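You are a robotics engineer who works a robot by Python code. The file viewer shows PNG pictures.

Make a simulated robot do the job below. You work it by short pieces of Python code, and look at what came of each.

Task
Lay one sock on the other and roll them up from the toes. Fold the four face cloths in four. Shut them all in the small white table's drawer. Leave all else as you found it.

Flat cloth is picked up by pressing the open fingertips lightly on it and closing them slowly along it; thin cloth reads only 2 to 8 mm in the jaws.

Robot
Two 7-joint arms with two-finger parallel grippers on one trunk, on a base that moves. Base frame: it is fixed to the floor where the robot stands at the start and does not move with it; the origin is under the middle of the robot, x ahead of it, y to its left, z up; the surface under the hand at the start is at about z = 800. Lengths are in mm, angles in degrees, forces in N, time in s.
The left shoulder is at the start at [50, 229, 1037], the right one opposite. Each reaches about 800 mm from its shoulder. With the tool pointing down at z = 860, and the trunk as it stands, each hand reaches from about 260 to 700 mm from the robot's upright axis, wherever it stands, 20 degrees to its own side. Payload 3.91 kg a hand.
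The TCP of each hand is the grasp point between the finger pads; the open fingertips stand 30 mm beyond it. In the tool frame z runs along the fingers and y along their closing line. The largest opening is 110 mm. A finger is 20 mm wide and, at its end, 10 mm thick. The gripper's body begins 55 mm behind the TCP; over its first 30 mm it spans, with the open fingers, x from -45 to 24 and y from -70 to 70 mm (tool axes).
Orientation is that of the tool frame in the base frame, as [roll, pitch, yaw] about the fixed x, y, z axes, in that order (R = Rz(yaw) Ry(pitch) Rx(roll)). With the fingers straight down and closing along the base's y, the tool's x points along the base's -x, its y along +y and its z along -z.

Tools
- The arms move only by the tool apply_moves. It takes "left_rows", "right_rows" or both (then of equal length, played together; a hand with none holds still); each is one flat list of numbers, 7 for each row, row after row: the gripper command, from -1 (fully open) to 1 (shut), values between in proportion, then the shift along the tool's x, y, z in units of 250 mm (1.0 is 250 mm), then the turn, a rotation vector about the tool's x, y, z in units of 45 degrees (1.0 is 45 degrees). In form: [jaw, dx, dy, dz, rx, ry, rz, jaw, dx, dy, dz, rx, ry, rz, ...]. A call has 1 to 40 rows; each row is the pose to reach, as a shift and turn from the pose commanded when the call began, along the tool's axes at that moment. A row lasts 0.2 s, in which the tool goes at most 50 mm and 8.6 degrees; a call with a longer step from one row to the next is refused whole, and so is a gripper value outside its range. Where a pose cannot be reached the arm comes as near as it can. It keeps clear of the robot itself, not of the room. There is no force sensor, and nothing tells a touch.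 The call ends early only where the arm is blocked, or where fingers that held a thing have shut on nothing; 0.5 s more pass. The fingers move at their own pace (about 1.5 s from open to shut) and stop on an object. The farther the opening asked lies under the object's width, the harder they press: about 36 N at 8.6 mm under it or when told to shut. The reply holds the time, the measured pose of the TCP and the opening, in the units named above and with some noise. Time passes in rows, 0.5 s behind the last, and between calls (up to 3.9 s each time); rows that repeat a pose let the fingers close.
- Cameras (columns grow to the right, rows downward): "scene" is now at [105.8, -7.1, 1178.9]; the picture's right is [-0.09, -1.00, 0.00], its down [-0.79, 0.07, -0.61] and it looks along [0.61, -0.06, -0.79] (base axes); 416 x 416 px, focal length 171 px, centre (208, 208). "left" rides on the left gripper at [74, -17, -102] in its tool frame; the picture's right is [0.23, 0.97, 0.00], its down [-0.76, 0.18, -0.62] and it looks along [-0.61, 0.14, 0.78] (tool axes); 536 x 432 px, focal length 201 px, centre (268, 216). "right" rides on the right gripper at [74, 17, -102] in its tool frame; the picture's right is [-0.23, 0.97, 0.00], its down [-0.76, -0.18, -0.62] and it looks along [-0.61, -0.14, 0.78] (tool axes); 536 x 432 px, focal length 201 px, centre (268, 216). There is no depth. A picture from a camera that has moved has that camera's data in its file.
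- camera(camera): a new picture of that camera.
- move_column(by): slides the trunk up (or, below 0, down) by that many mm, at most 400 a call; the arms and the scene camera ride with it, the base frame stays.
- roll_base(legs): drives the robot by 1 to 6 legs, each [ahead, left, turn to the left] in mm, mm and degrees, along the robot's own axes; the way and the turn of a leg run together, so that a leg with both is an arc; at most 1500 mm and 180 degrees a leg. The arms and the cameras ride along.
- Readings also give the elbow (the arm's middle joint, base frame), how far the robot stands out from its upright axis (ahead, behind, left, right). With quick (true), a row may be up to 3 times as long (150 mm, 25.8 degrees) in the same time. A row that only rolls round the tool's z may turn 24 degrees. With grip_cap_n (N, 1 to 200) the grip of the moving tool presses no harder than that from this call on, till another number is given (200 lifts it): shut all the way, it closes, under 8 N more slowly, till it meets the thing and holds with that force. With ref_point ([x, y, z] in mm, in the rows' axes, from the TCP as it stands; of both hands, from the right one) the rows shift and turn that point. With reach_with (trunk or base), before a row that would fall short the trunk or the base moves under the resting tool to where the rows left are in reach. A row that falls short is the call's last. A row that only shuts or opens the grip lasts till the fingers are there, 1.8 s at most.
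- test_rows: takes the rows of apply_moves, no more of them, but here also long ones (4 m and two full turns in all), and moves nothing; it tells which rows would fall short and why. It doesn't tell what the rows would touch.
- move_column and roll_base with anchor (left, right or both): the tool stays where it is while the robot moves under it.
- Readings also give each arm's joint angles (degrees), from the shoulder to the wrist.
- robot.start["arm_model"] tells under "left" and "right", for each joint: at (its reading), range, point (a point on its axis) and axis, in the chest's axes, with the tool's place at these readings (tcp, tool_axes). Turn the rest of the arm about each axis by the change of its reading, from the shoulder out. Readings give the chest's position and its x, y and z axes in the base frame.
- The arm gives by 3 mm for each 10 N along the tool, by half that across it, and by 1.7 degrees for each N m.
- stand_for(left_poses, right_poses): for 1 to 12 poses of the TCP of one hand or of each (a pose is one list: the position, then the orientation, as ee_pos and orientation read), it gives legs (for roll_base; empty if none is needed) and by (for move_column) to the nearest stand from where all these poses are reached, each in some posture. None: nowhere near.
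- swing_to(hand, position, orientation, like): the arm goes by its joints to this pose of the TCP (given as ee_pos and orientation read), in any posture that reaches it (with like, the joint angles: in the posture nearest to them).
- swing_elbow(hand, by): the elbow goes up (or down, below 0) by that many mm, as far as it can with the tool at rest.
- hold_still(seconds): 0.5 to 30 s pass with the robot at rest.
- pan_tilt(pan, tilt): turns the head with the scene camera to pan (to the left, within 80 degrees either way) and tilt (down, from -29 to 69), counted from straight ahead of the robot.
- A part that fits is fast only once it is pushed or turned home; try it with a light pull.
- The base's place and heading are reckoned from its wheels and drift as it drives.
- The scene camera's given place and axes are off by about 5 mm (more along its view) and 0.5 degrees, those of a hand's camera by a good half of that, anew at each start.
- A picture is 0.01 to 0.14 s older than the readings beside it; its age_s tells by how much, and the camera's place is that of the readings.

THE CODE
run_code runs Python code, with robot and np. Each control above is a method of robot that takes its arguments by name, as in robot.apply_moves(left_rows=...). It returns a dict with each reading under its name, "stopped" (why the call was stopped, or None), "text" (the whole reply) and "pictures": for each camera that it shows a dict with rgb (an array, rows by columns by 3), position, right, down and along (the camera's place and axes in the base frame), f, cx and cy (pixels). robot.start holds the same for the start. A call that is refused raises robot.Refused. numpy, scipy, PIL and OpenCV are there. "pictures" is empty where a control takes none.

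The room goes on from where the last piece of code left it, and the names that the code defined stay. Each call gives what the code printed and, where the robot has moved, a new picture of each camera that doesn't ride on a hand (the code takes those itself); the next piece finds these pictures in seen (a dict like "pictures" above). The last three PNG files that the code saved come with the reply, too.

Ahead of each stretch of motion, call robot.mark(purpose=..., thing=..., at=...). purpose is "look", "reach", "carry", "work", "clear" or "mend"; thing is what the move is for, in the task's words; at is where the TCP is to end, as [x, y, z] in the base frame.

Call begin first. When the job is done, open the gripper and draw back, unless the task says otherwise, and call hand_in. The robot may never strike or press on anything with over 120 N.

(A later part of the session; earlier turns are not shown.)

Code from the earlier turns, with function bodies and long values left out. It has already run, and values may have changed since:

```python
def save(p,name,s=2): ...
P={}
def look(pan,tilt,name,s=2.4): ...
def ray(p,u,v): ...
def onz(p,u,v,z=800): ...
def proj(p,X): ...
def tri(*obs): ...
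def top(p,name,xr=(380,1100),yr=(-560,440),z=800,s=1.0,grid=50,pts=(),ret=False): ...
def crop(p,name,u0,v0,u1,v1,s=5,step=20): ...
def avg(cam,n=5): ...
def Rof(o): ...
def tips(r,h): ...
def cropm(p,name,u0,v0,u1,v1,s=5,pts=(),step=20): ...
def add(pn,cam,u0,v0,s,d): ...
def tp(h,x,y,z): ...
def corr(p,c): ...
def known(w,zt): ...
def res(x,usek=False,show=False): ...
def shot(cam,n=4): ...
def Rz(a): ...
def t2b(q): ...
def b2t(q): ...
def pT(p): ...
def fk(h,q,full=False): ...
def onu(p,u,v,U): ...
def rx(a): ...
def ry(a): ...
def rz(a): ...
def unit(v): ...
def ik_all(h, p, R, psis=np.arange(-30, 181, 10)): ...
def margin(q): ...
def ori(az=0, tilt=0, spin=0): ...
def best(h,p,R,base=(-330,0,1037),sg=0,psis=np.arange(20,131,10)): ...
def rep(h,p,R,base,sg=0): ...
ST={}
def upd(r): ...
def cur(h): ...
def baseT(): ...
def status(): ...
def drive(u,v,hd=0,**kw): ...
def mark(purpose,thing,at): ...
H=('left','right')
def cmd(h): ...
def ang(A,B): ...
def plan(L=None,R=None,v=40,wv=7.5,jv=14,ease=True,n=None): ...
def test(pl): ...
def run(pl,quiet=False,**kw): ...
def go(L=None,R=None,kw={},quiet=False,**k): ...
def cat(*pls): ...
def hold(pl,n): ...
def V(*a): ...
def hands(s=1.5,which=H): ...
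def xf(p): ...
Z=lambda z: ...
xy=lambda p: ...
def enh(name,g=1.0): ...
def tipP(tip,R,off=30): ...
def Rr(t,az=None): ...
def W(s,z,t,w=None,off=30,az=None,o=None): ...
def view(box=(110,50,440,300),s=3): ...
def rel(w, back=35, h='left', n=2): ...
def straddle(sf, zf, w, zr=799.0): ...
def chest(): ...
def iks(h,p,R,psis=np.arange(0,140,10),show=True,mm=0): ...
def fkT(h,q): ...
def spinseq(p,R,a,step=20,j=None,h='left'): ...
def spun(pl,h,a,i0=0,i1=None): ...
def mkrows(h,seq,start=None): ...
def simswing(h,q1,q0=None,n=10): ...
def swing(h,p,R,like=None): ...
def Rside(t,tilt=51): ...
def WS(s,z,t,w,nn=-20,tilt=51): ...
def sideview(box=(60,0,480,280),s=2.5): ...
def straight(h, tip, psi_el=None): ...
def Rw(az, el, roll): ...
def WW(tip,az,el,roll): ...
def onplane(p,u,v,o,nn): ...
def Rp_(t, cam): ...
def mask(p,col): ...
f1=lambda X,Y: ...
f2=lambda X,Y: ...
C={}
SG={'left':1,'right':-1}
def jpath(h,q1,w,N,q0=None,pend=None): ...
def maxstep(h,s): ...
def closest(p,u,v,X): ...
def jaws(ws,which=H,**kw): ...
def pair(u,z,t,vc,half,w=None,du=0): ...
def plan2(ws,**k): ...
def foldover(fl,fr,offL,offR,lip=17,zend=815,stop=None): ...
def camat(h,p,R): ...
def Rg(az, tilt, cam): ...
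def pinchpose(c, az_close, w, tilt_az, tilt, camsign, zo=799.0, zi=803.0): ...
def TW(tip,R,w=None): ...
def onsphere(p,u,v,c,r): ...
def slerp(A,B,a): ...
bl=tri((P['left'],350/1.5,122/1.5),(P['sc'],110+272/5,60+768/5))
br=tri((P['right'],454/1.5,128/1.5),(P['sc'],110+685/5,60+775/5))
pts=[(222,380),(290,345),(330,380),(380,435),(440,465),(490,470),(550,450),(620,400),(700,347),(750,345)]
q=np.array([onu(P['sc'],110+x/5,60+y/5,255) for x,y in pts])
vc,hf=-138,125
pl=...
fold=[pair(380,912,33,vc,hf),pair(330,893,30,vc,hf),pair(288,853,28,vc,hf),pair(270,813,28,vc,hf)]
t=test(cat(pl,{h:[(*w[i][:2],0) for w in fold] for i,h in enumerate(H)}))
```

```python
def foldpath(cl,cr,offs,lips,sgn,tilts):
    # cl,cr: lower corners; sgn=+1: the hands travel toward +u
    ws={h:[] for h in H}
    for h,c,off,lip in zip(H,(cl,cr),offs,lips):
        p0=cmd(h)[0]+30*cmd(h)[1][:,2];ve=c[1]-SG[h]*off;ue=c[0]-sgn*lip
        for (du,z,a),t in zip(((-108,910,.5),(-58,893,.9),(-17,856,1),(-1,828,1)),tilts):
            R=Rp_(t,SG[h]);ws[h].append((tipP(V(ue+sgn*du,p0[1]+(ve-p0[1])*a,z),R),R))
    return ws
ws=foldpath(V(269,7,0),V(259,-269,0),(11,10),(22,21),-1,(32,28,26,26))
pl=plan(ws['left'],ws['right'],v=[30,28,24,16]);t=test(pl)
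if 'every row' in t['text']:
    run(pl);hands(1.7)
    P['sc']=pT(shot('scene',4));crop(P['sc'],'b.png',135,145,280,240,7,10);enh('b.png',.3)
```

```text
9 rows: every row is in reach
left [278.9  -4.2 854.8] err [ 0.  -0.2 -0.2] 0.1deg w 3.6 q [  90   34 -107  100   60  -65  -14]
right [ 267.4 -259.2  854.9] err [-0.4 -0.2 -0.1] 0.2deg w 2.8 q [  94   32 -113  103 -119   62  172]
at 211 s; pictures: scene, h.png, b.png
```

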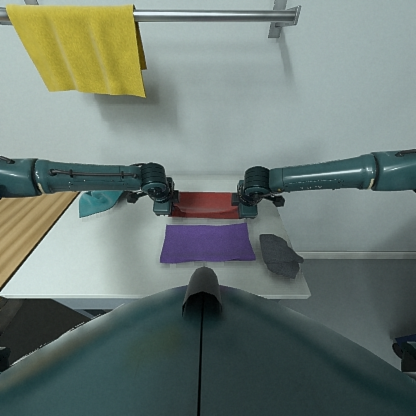

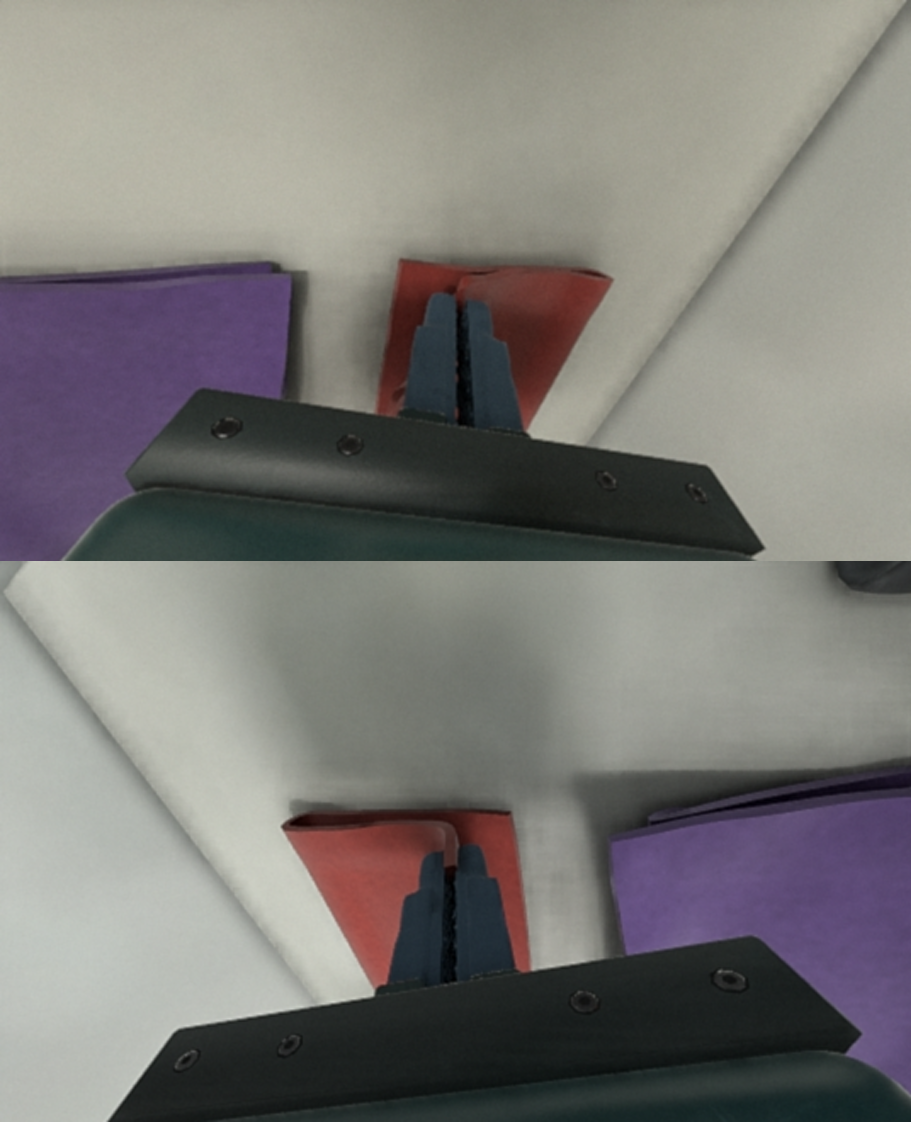

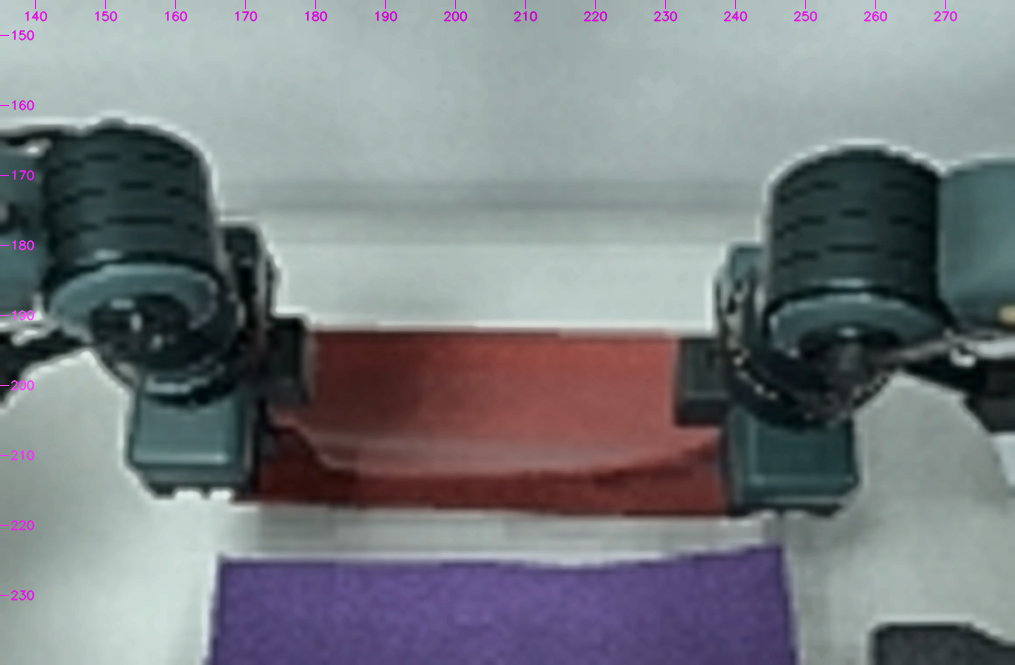

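```python
def putdown(dz=-15,du=0,wo=22):
    pl=plan([(cmd('left')[0]+V(du,0,dz),)],[(cmd('right')[0]+V(du,0,dz),)],v=10,ease=False)
    for h in H:
        p,R,_=pl[h][-1];y=R[:,1]*np.sign(R[2,1]);e=(wo-4)/2
        pl[h]+=[(p+y*5,R,14),(p+y*e,R,wo),(p+y*e,R,wo)]+[(p+y*e-R[:,2]*k,R,wo) for k in(8,26)]
    return pl
mark('clear','red face cloth',cmd('left')[0]+V(0,0,60))
run(putdown(),True)
go([(V(265,15,925),Rp_(14,1),40)],[(V(258,-280,925),Rp_(14,-1),40)],v=30)
hands(1.5)
P['sc']=pT(shot('scene',6));top(P['sc'],'b.png',(50,450),(-330,50),803,2.3,25)
```

```text
left [264.5  14.5 925.6] err [-0.5 -0.5  0.6] 0.2deg w 39.5 q [  96   37 -101   98   82  -76  -28]
right [ 257.1 -280.5  925.4] err [-0.9 -0.5  0.4] 0.2deg w 40.0 q [  98   36 -103  100  -98   74  156]
at 214 s; pictures: scene, h.png, b.png
```

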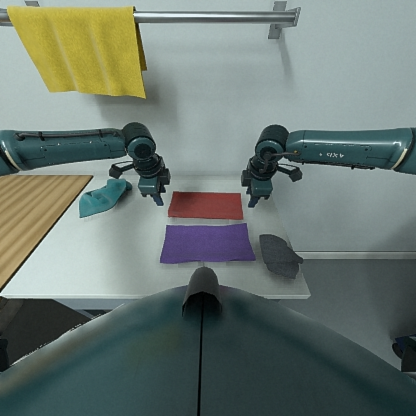

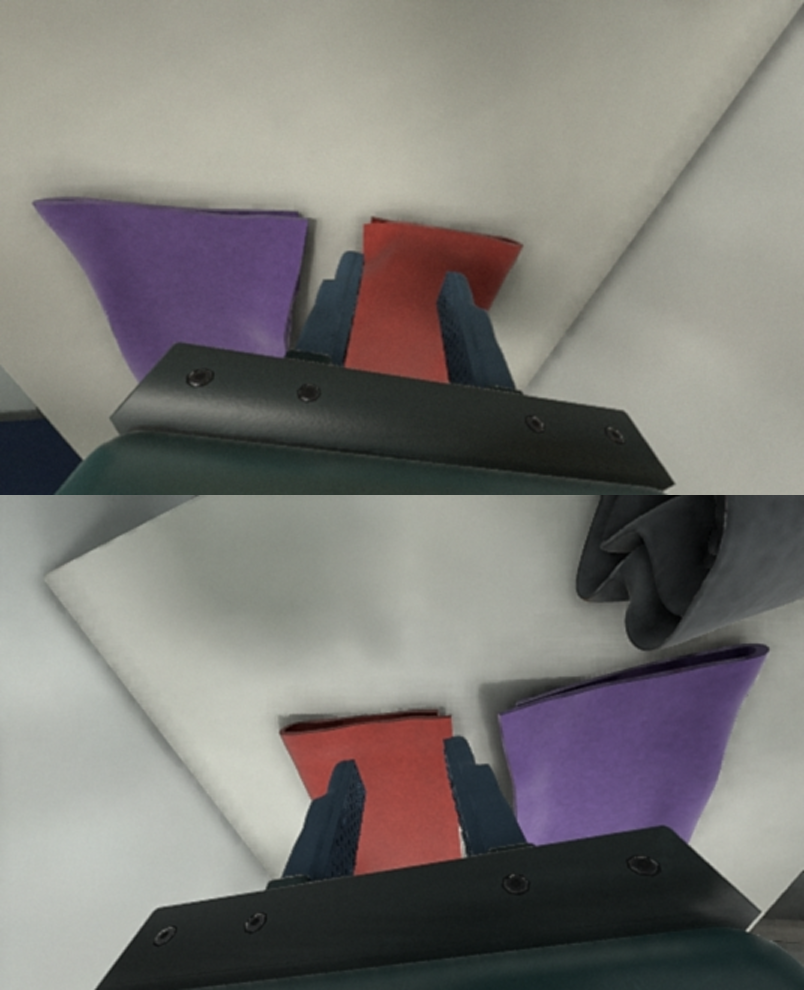

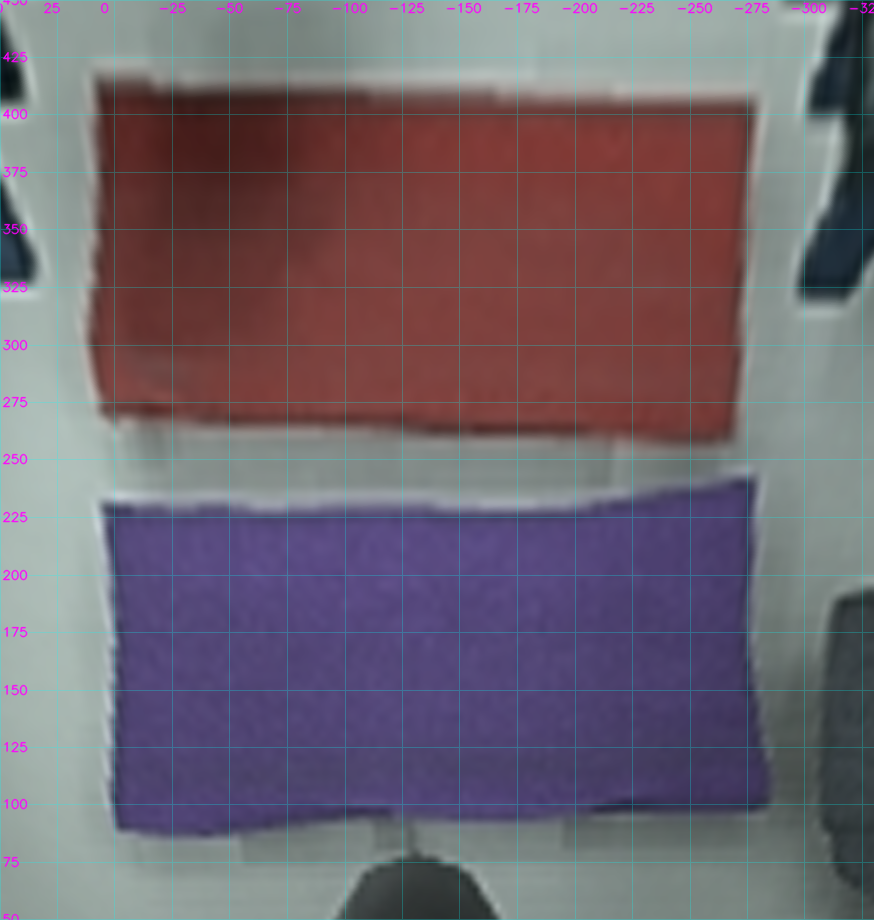

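```python
pc={'left':C['yl'][0]-V(1,0,0),'right':C['yr'][0]-V(1,0,0)}
mark('reach','yellow face cloth',pc['left'])
CMD={h:None for h in H};drive(-292,95);status()
P['sc']=pT(shot('scene',6));top(P['sc'],'b.png',(-60,560),(-480,480),799,1.1);save(P['sc'],'a.png',2.4)
Q1={};TG={}
for h in H:
    s=SG[h];R=Rp_(140,s);tip=pc[h]+V(0,-s*16,18)-R[:,2]*70;TG[h]=TW(tip,R,56)
    L=iks(h,TG[h][0],R,[80],mm=3,show=False);Q1[h]=[q for ps,q,e in L if q[5]<0][0];print(h,Q1[h])
for N in(20,23,26,30,34):
    sR=jpath('right',Q1['right'],56,N)
    if maxstep('right',sR)[1]<8.4: break
sL=plan([TW((310,265,1000),Rp_(75,1),48),TG['left']],n=N)['left']
pl={'left':sL,'right':sR};print(N,[maxstep(h,pl[h]) for h in H]);t=test(pl)
print([ (a[0].round(),b[0].round()) for a,b in zip(sL[::4],sR[::4])])
```

```text
left [225.4 241.1 925.2] z [0.24, -0.0, -0.97] w 39.5 q [  96   37 -101   98   82  -76  -28] elb [  16.  492. 1148.]
right [215.9 -53.6 924.7] z [0.24, -0.0, -0.97] w 40.0 q [  98   36 -103  100  -98   74  156] elb [  14. -307. 1156.]
t 216.5 base (array([-294.6,   90.9]), np.float64(-0.29999999999999893)) chest 1123.1 stopped None
left [ 63.8  34.7 -80.1  82.  -80.7 -71.1  40. ]
right [ 67.5  13.9 -88.1  71.3 -75.7 -78.8  31. ]
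26 [(np.float64(8.775063215767323), np.float64(5.036130789789426)), (np.float64(25.452369269904214), np.float64(7.951513806618149))]
26 rows: every row is in reach
[(array([228., 242., 928.]), array([219., -41., 923.])), (array([247., 252., 955.]), array([245.,  52., 928.])), (array([265., 260., 982.]), array([269., 125., 962.])), (array([ 283.,  265., 1011.]), array([ 294.,  162., 1013.])), (array([ 300.,  270., 1040.]), array([ 318.,  159., 1062.])), (array([ 317.,  274., 1070.]), array([ 333.,  119., 1093.])), (array([ 334.,  276., 1100.]), array([ 332.,   56., 1095.]))]
at 216 s; pictures: scene, b.png, a.png
```

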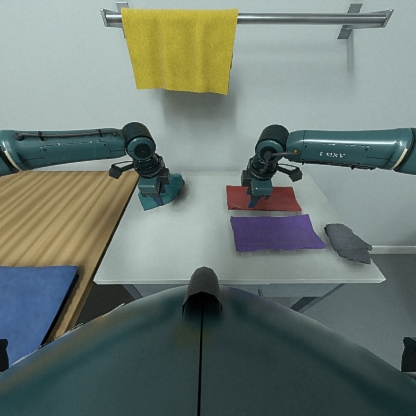

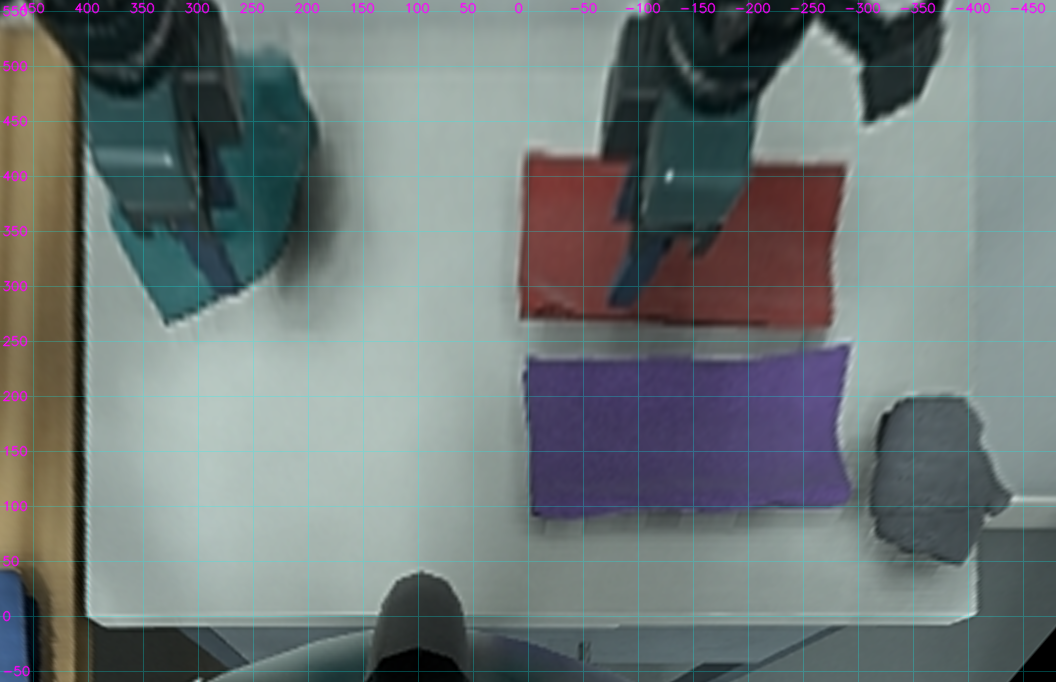

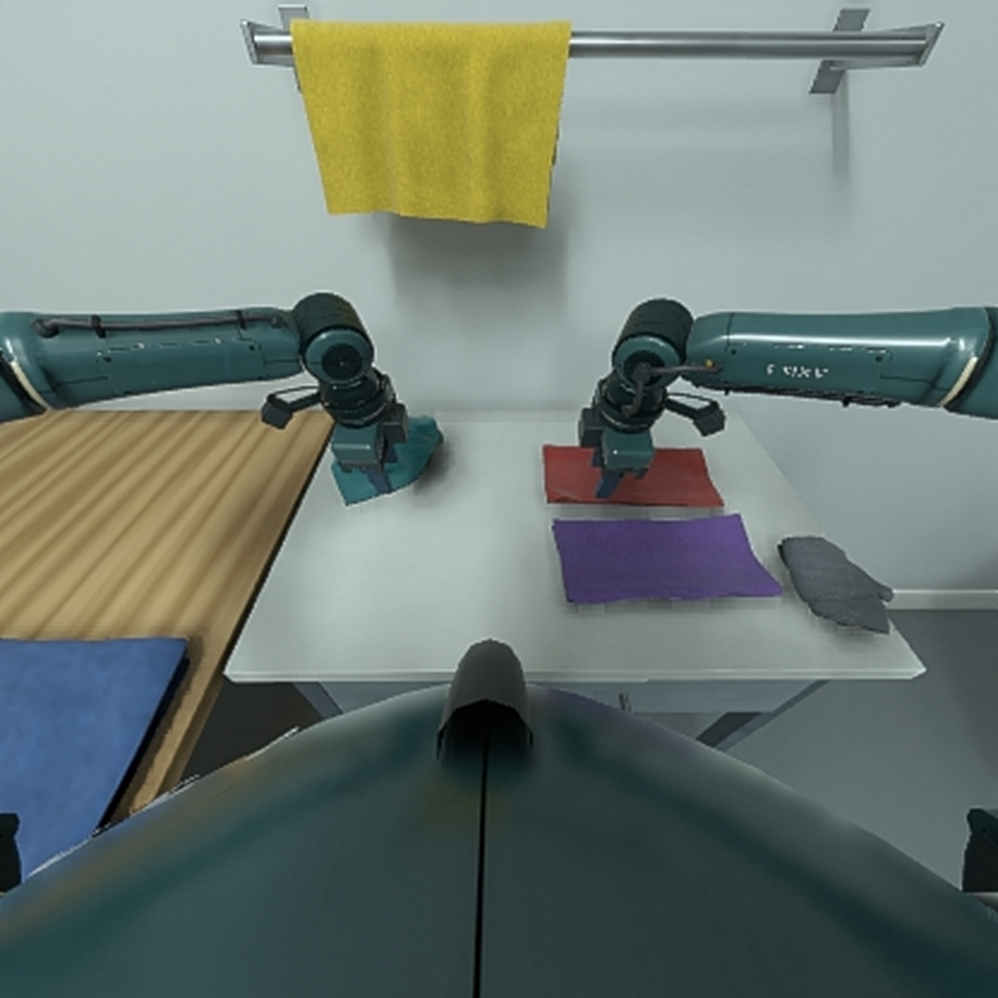

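```python
sL=plan([TW((310,315,1000),Rp_(75,1),48),TG['left']],n=N)['left']
pl={'left':sL,'right':sR};t=test(pl)
if 'every row' in t['text']:
    run({h:s[:18] for h,s in pl.items()})
    if all(ST[h+'_joint angles'][5]<0 for h in H):
        run({h:s[18:] for h,s in pl.items()})
        hands(1.5)
    P['sc']=pT(shot('scene',4));crop(P['sc'],'b.png',90,30,280,190,5.5)
```

```text
26 rows: every row is in reach
left [ 303.9  309.8 1047.5] err [-0.6 -0.6  0.4] 0.2deg w 51.5 q [  80   52 -100  111  -33  -65   22]
right [ 322.5  151.5 1072.6] err [ 0.  -0.3  0.2] 0.2deg w 52.1 q [ 40   1 -31  80 -74  15  10]
at 221 s; pictures: scene, b.png
```

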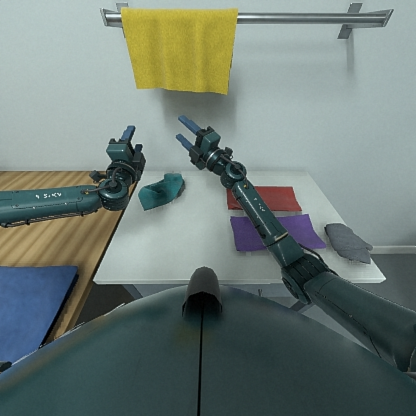

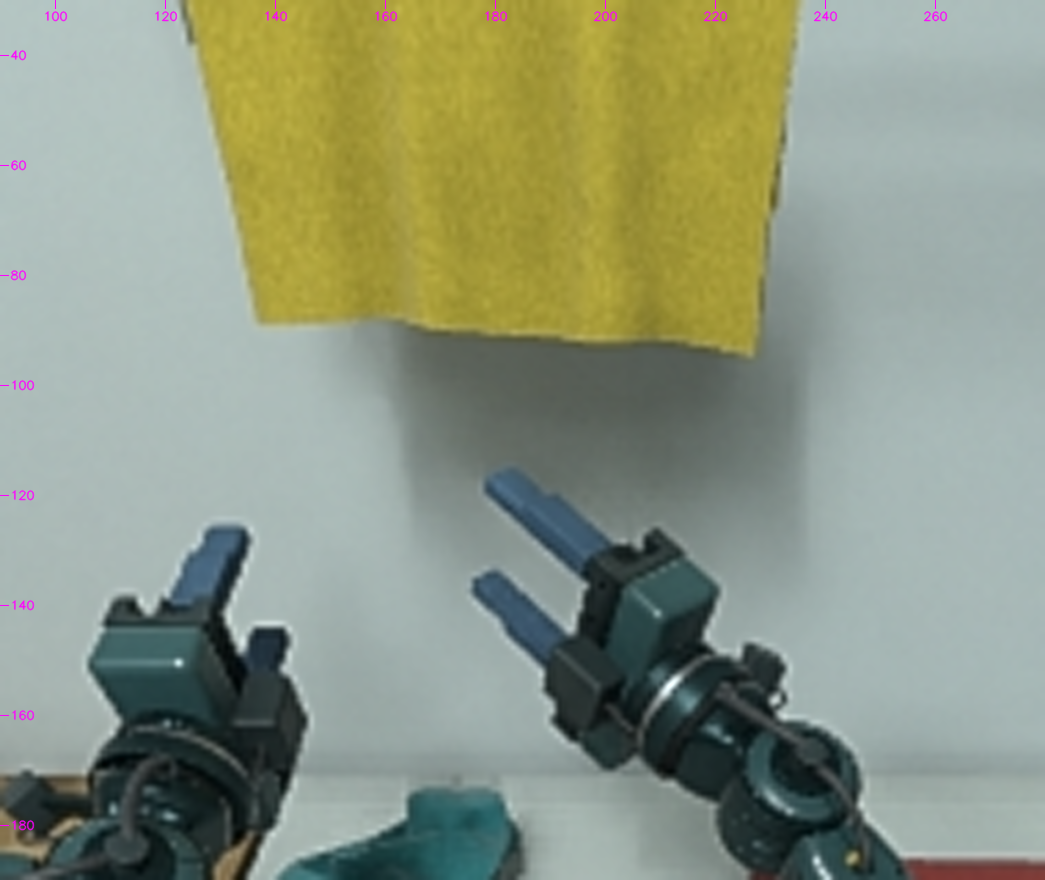

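```python
status()
r=upd(robot.swing_elbow(hand='right',by=110));status()
pl2=plan([TG['left']],[TG['right']]);t=test(pl2)
```

```text
left [ 303.9  309.8 1047.5] z [0.98, -0.0, 0.21] w 51.5 q [  80   52 -100  111  -33  -65   22] elb [ -41.  553. 1084.]
right [ 322.5  151.5 1072.6] z [0.6, 0.71, 0.37] w 52.1 q [ 40   1 -31  80 -74  15  10] elb [ -31. -132.  897.]
t 220.7 base (array([-294.6,   90.8]), np.float64(-0.29999999999999893)) chest 1122.6 stopped None
left [ 303.9  309.9 1047.5] z [0.98, -0.0, 0.21] w 51.5 q [  80   52 -100  111  -33  -65   22] elb [ -41.  553. 1085.]
right [ 321.9  151.6 1072.6] z [0.61, 0.7, 0.37] w 52.1 q [  54   15  -58   80   60   10 -100] elb [   8. -202.  953.]
t 223.5 base (array([-294.6,   90.8]), np.float64(-0.29999999999999893)) chest 1123.3 stopped None
9 rows: every row is in reach
at 224 s; pictures: scene
```

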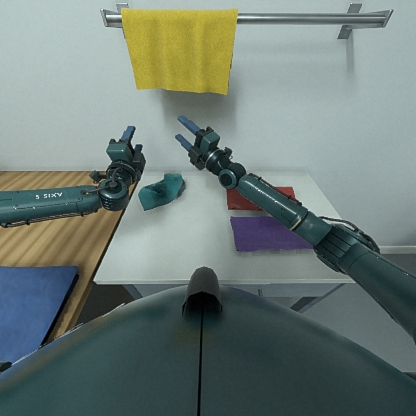

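```python
simswing('right',Q1['right'],n=5)
r=swing('right',TG['right'][0],TG['right'][1],Q1['right'])
go([TG['left']],[TG['right']])
hands(1.5)
P['sc']=pT(shot('scene',4));crop(P['sc'],'b.png',90,30,280,190,5.5)
```

```text
tip [ 340.  173. 1084.] cam [ 322.   22. 1036.] wrist [ 207.   18. 1002.] elb [   8. -202.  953.]
tip [345. 201. 994.] cam [ 325.   43. 1002.] wrist [206.  31. 992.] elb [  15. -200.  963.]
tip [381. 164. 936.] cam [323.  23. 982.] wrist [205.  41. 981.] elb [  21. -198.  974.]
tip [417. 100. 951.] cam [308. -11. 988.] wrist [204.  47. 970.] elb [  28. -196.  985.]
tip [ 414.   54. 1028.] cam [ 282.  -32. 1003.] wrist [205.  49. 958.] elb [  33. -195.  996.]
tip [ 349.   48. 1116.] cam [ 262.  -37. 1012.] wrist [207.  48. 947.] elb [  38. -194. 1007.]
right [ 329.3   47.7 1092. ] err [-0.6 -0.2 -0.4] 0.2 [ 68  14 -88  71 -76 -79  31] t 227.0 None
left [ 335.4  276.2 1105. ] err [-0.1  0.2  0.7] 0.3deg w 54.6 q [  77   35 -100   82  -69  -81   43]
right [ 329.4   48.2 1091.8] err [-0.5  0.3 -0.6] 0.1deg w 54.9 q [ 68  14 -88  71 -76 -79  31]
at 229 s; pictures: scene, h.png, b.png
```

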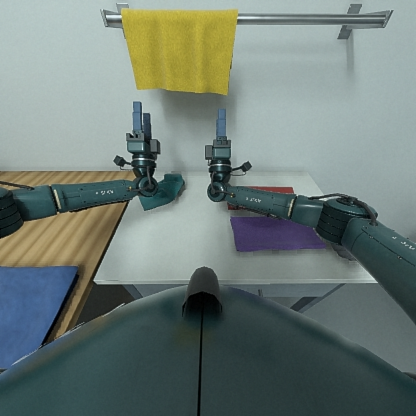

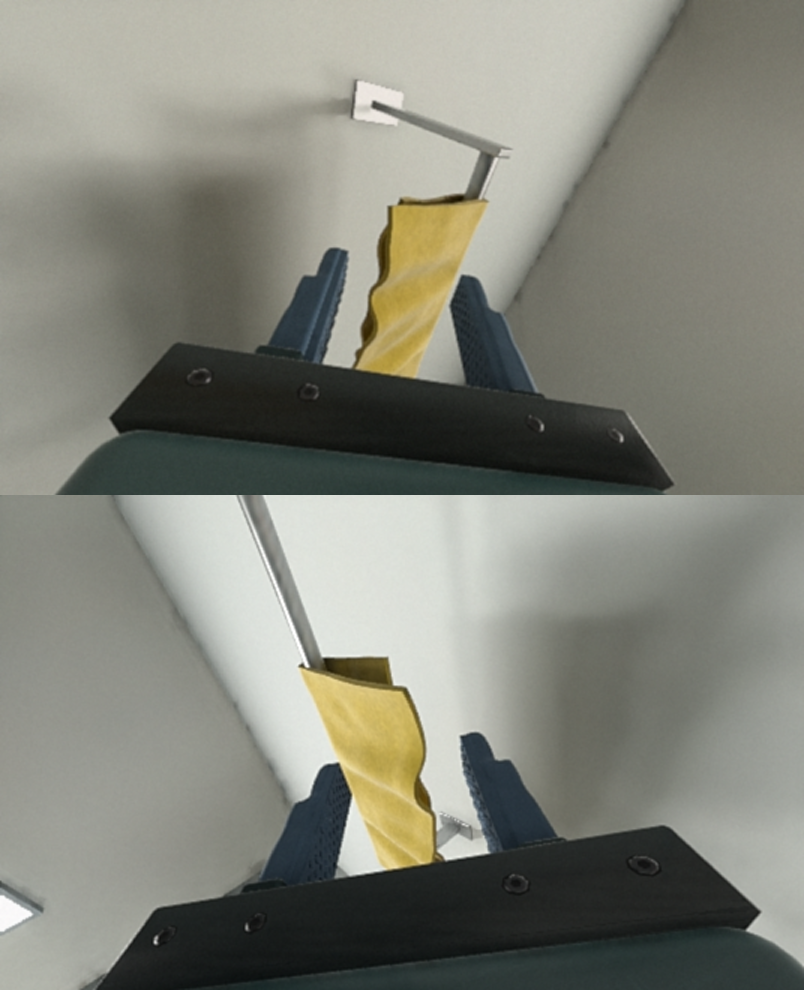

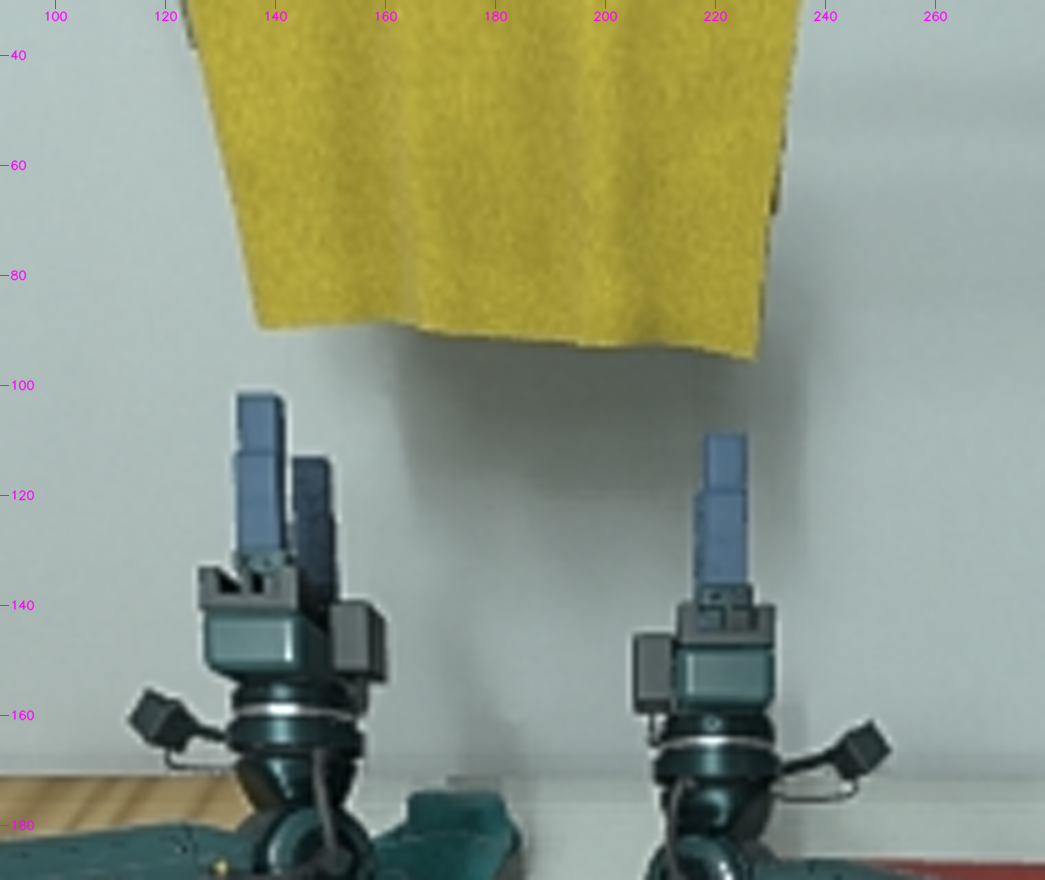

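```python
import inspect
status()
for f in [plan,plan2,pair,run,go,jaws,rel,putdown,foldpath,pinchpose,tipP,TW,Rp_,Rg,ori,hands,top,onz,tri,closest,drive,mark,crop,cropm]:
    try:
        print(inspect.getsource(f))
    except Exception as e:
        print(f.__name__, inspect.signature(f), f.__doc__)
hands(1.5)
```

```text
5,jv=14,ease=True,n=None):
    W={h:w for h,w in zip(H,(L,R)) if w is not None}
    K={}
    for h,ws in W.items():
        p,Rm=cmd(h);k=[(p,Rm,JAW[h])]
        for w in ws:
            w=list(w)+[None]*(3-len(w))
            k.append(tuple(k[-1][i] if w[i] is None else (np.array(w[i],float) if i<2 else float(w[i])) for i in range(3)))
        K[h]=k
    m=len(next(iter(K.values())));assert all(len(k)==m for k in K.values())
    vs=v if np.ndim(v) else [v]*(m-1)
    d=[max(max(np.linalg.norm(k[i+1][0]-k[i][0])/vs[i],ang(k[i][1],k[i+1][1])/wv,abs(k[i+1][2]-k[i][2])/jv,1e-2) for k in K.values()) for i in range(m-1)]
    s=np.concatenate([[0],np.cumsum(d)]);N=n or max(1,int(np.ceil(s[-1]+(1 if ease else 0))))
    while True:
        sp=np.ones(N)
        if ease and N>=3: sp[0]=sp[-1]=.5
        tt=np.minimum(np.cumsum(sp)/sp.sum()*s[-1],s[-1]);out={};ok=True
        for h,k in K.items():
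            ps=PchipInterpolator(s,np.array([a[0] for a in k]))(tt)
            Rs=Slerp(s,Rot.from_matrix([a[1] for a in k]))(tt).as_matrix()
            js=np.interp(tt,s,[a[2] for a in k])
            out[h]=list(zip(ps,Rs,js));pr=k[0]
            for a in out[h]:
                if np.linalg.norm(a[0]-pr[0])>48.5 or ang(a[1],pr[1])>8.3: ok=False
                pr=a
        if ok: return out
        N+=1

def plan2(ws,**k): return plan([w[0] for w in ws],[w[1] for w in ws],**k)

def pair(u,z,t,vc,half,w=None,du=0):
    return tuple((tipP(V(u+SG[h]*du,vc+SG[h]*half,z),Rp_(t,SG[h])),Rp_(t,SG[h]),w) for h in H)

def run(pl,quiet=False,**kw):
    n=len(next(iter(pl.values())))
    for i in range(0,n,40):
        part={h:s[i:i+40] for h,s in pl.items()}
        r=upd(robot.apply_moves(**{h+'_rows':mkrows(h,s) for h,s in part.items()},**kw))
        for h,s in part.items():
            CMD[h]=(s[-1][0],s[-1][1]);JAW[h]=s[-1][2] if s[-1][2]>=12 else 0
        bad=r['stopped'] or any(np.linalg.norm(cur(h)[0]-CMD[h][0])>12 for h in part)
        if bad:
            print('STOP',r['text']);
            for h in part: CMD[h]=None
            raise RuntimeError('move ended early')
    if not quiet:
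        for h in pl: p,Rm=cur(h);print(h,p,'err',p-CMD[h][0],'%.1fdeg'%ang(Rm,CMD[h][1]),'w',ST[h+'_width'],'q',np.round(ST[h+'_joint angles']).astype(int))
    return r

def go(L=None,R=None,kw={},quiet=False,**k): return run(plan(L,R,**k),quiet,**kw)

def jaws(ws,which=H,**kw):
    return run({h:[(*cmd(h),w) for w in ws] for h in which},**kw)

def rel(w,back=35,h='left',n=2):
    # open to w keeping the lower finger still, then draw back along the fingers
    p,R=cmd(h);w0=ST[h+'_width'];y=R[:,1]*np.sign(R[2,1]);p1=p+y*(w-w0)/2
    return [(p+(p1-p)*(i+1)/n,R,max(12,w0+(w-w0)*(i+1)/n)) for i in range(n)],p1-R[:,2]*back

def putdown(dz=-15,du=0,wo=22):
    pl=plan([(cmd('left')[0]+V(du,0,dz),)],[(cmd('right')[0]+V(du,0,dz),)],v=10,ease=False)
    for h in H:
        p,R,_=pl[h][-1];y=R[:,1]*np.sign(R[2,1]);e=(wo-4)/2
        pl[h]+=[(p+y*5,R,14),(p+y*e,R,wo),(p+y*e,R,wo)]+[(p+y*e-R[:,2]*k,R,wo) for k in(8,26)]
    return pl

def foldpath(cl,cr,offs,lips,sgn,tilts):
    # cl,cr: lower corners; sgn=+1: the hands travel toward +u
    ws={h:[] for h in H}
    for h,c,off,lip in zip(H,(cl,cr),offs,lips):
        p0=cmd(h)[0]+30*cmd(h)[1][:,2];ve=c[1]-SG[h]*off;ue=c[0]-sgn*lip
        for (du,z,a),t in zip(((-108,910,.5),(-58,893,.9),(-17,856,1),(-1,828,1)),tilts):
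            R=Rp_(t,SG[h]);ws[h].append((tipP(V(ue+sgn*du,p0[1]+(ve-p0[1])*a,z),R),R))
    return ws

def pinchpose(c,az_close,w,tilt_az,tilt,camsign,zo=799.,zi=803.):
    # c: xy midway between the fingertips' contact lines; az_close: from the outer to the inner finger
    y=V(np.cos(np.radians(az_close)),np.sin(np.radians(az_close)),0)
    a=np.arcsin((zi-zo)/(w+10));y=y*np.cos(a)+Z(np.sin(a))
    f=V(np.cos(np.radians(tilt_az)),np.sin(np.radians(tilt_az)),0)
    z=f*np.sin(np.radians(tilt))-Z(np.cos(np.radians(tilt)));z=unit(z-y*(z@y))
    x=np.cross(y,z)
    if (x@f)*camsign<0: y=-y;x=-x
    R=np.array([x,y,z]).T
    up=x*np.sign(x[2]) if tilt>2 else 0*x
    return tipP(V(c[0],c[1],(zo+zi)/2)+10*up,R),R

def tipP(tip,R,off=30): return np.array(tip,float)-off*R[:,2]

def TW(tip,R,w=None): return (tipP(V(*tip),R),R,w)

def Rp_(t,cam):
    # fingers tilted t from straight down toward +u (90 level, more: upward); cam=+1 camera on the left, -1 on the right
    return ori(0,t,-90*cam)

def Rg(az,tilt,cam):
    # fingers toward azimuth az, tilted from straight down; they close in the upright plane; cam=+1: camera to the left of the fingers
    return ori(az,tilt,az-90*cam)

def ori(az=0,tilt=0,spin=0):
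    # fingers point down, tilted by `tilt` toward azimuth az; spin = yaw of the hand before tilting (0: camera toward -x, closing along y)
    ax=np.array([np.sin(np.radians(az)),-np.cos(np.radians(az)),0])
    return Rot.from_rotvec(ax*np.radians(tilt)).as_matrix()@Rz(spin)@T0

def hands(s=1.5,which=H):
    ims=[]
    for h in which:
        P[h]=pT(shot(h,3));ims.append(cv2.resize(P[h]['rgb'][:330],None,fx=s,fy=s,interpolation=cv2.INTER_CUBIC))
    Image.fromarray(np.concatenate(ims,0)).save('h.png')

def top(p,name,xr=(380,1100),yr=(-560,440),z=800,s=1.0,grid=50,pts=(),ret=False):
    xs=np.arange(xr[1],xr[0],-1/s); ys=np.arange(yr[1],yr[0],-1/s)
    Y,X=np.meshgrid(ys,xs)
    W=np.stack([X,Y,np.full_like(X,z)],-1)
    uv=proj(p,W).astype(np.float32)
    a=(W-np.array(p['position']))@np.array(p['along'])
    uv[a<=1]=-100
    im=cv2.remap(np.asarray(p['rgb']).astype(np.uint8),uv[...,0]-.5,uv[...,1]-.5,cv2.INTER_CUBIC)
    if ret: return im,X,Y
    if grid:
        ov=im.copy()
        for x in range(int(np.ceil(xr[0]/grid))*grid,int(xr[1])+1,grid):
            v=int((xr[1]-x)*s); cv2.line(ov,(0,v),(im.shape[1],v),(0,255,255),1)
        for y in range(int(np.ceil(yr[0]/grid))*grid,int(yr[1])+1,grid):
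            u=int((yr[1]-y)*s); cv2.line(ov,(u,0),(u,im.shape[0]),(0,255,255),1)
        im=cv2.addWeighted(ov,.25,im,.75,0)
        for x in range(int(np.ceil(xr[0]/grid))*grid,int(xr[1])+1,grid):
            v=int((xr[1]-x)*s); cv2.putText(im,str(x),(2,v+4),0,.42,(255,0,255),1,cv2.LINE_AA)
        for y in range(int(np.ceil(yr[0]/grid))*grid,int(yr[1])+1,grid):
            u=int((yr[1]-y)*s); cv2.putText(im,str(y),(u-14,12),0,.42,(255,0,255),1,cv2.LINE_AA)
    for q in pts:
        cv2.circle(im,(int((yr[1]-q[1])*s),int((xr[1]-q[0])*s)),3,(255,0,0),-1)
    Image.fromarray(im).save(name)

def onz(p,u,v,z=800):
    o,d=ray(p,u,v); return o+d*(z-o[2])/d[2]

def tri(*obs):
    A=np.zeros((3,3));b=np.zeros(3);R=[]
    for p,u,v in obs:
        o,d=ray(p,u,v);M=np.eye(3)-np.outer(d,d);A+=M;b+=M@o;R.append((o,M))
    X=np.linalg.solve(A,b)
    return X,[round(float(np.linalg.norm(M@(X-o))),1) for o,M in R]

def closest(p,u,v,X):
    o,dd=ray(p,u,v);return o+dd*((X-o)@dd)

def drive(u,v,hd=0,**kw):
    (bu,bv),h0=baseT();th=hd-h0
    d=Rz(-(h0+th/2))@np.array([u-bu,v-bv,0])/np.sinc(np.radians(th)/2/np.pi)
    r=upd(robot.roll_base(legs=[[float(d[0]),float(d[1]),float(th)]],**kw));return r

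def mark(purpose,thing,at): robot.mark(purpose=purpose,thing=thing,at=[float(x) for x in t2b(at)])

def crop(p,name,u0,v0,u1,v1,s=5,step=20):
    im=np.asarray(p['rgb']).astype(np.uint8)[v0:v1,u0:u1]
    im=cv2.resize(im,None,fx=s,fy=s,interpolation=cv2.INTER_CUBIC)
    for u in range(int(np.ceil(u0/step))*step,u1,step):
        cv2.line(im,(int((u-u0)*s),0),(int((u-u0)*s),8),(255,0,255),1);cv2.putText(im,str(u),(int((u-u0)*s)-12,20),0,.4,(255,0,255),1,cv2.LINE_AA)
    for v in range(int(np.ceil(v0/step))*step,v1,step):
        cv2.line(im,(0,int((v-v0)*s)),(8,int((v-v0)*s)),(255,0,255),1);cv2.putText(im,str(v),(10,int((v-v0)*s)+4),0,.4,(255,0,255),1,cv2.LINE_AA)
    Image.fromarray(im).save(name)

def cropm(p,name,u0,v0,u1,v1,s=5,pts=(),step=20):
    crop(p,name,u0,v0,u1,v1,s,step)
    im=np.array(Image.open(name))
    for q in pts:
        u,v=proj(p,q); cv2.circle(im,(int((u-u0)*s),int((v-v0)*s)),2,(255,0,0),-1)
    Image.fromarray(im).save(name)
at 229 s; pictures: h.png
```

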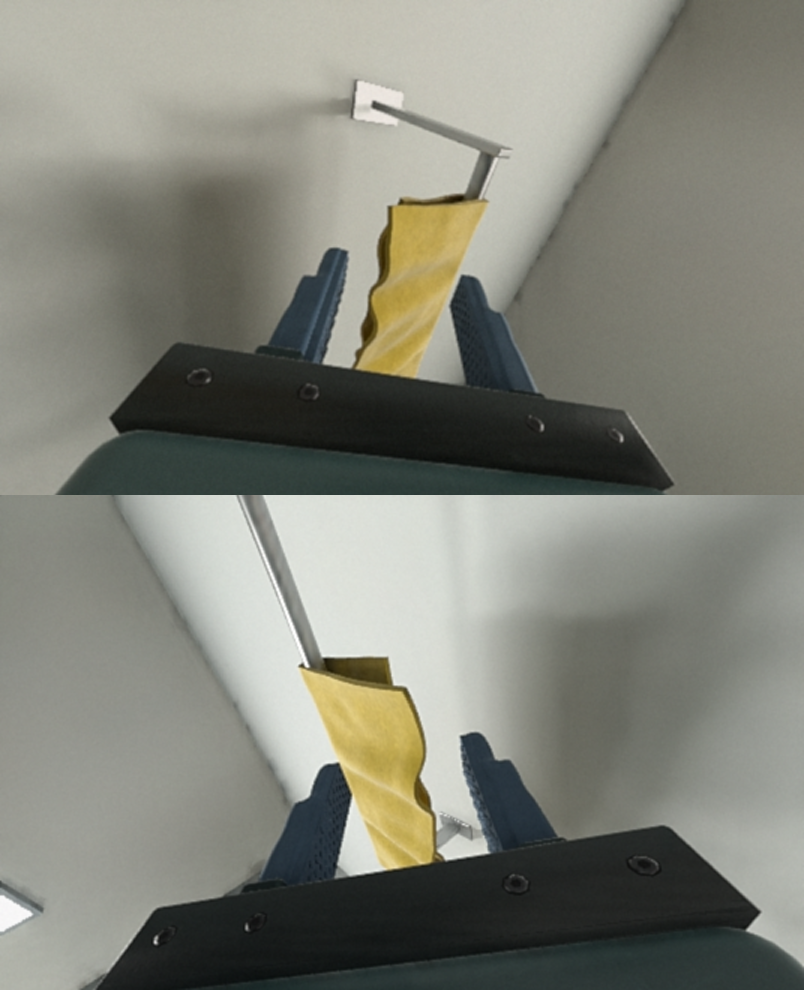

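```python
status()
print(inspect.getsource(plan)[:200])
P['sc']=pT(shot('scene',3))
cropm(P['sc'],'a.png',90,30,250,130,s=5.5,pts=list(pc.values()))
cc={}
X,e=tri((P['left'],388/1.5,206/1.5),(P['sc'],90+258/5.5,30+328/5.5));print(X,e);cc['left']=closest(P['left'],388/1.5,206/1.5,X)
X,e=tri((P['right'],407/1.5,192/1.5),(P['sc'],90+757/5.5,30+358/5.5));print(X,e);cc['right']=closest(P['right'],407/1.5,192/1.5,X)
print(cc,np.linalg.norm(cc['left']-cc['right']))
G={h:(tipP(cc[h]+V(1,-SG[h]*16,21),Rp_(140,SG[h])),Rp_(140,SG[h]),56) for h in H}
def fing(p,R,w): return [p+R@V(x,s*w/2,z) for s in(-1,1) for x in(-10,10) for z in(30,10)]
cropm(P['left'],'b.png',200,100,380,260,s=5,pts=[cc['left']]+fing(*G['left']))
cropm(P['right'],'c.png',170,90,350,250,s=5,pts=[cc['right']]+fing(*G['right']))
for h in H: print(h,G[h][0],cur(h)[0])
```

```text
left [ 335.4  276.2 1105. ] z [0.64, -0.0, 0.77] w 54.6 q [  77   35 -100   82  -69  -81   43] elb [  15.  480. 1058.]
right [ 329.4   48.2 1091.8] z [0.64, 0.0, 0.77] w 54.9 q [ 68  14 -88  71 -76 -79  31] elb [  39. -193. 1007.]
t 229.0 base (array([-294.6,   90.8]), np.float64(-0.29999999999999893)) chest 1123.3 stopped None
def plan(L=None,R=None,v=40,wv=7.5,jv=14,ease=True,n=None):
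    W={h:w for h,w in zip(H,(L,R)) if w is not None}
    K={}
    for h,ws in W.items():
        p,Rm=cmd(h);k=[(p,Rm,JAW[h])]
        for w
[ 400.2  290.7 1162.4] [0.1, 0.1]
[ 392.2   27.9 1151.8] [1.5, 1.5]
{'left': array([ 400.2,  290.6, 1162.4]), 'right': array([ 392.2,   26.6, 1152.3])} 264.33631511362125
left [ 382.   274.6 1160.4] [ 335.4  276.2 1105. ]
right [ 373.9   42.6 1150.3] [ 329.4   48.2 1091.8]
at 229 s; pictures: a.png, b.png, c.png
```

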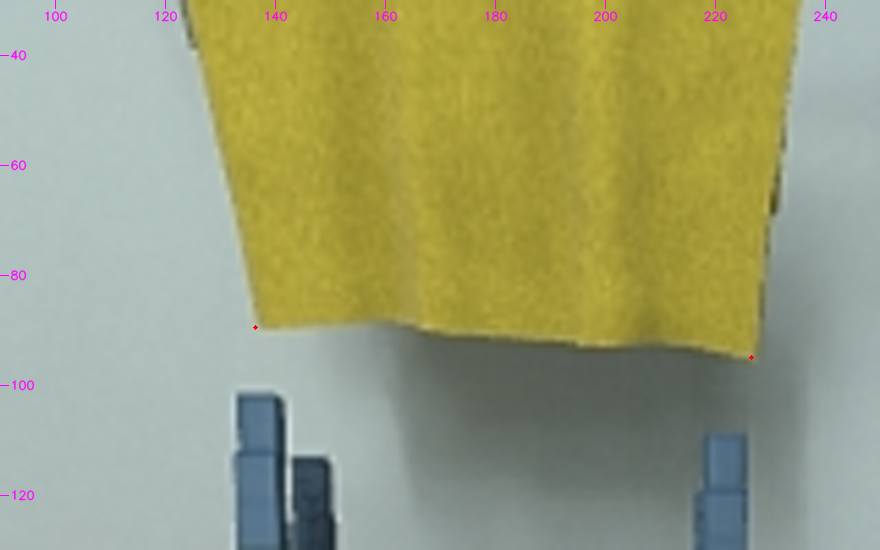

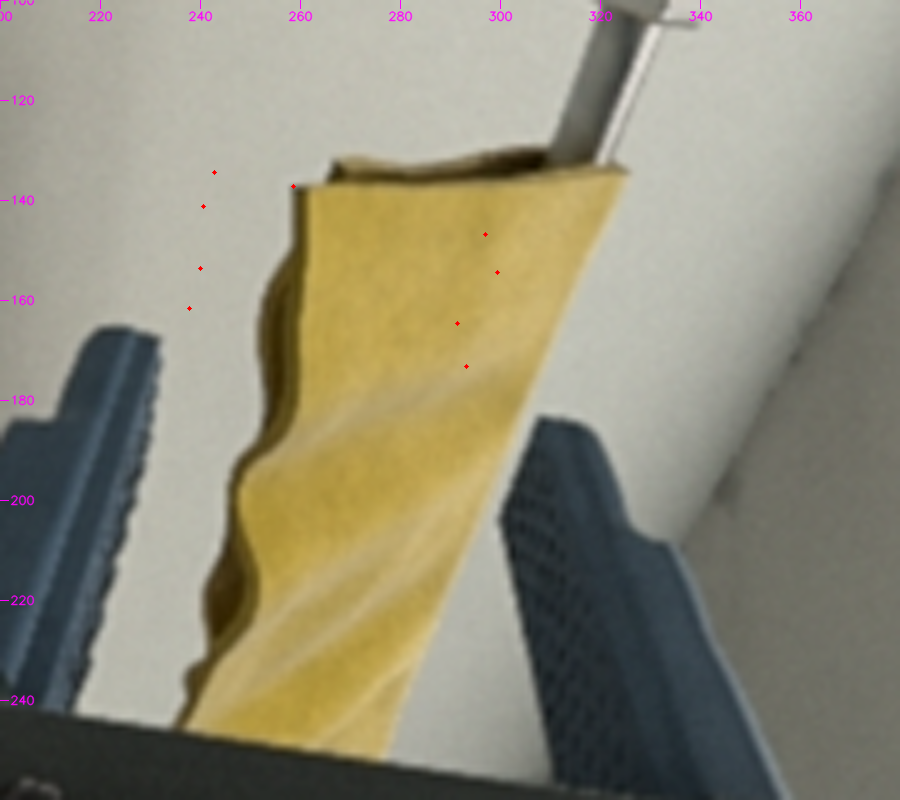

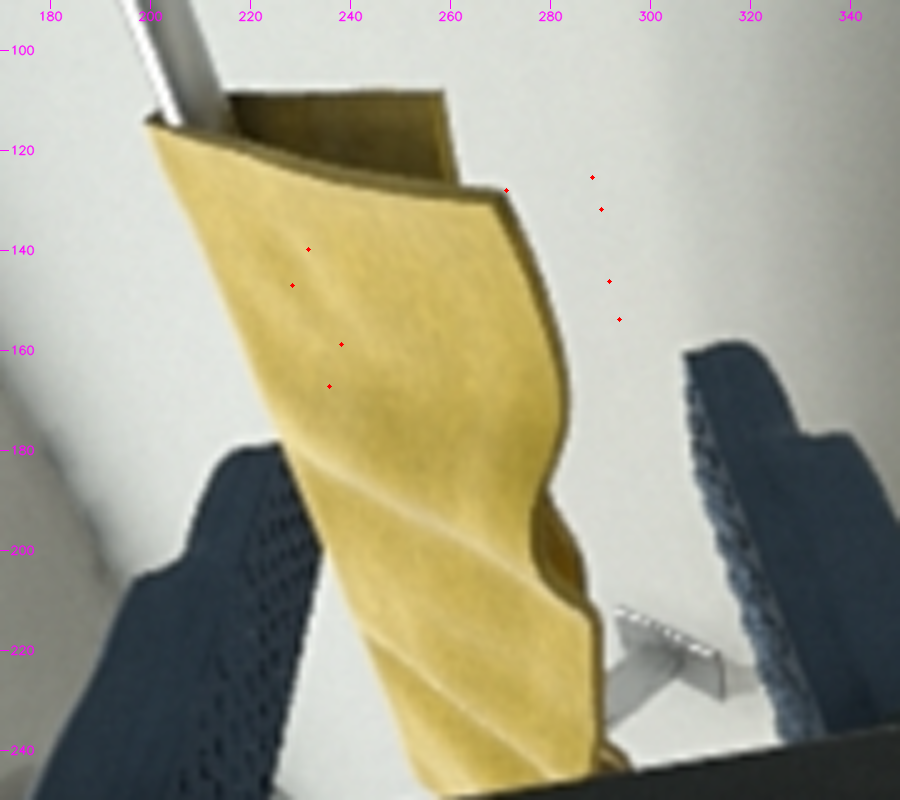

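```python
for u in (415,425,435,445):
    print(u,onu(P['left'],266.5,132,u),onu(P['right'],258.5,108,u))
cropm(P['sc'],'a.png',90,0,250,100,s=5.5)
print(onu(P['left'],325,134,415),onu(P['right'],199,114,415))
```

```text
415 [ 415.   287.5 1192.2] [ 415.    17.2 1196. ]
425 [ 425.   282.7 1205.6] [ 425.    20.2 1210. ]
435 [ 435.   277.9 1219.1] [ 435.    23.1 1224.1]
445 [ 445.   273.2 1232.5] [ 445.    26.  1238.2]
[ 415.   271.1 1350. ] [ 415.    24.5 1360.5]
at 229 s; pictures: a.png
```

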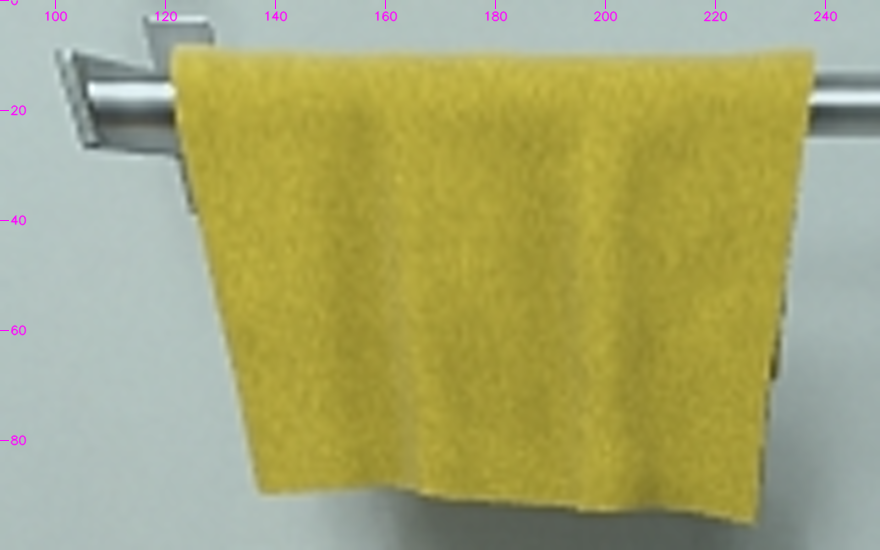

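```python
mark('reach','yellow face cloth',G['left'][0])
go([G['left']],[G['right']],v=25)
jaws([40,24,0,0])
hands(1.5)
```

```text
left [ 381.9  274.1 1160.7] err [-0.  -0.5  0.3] 0.2deg w 54.6 q [ 82  30 -96  72 -67 -72  46]
right [ 374.1   43.1 1151. ] err [0.2 0.5 0.7] 0.2deg w 54.9 q [ 74  11 -85  63 -73 -71  35]
left [ 382.1  274.3 1160.7] err [ 0.1 -0.2  0.3] 0.2deg w 3.4 q [ 82  30 -96  72 -67 -72  46]
right [ 374.3   43.1 1150.6] err [0.4 0.5 0.3] 0.4deg w 2.8 q [ 74  11 -84  63 -73 -71  34]
at 236 s; pictures: scene, h.png
```

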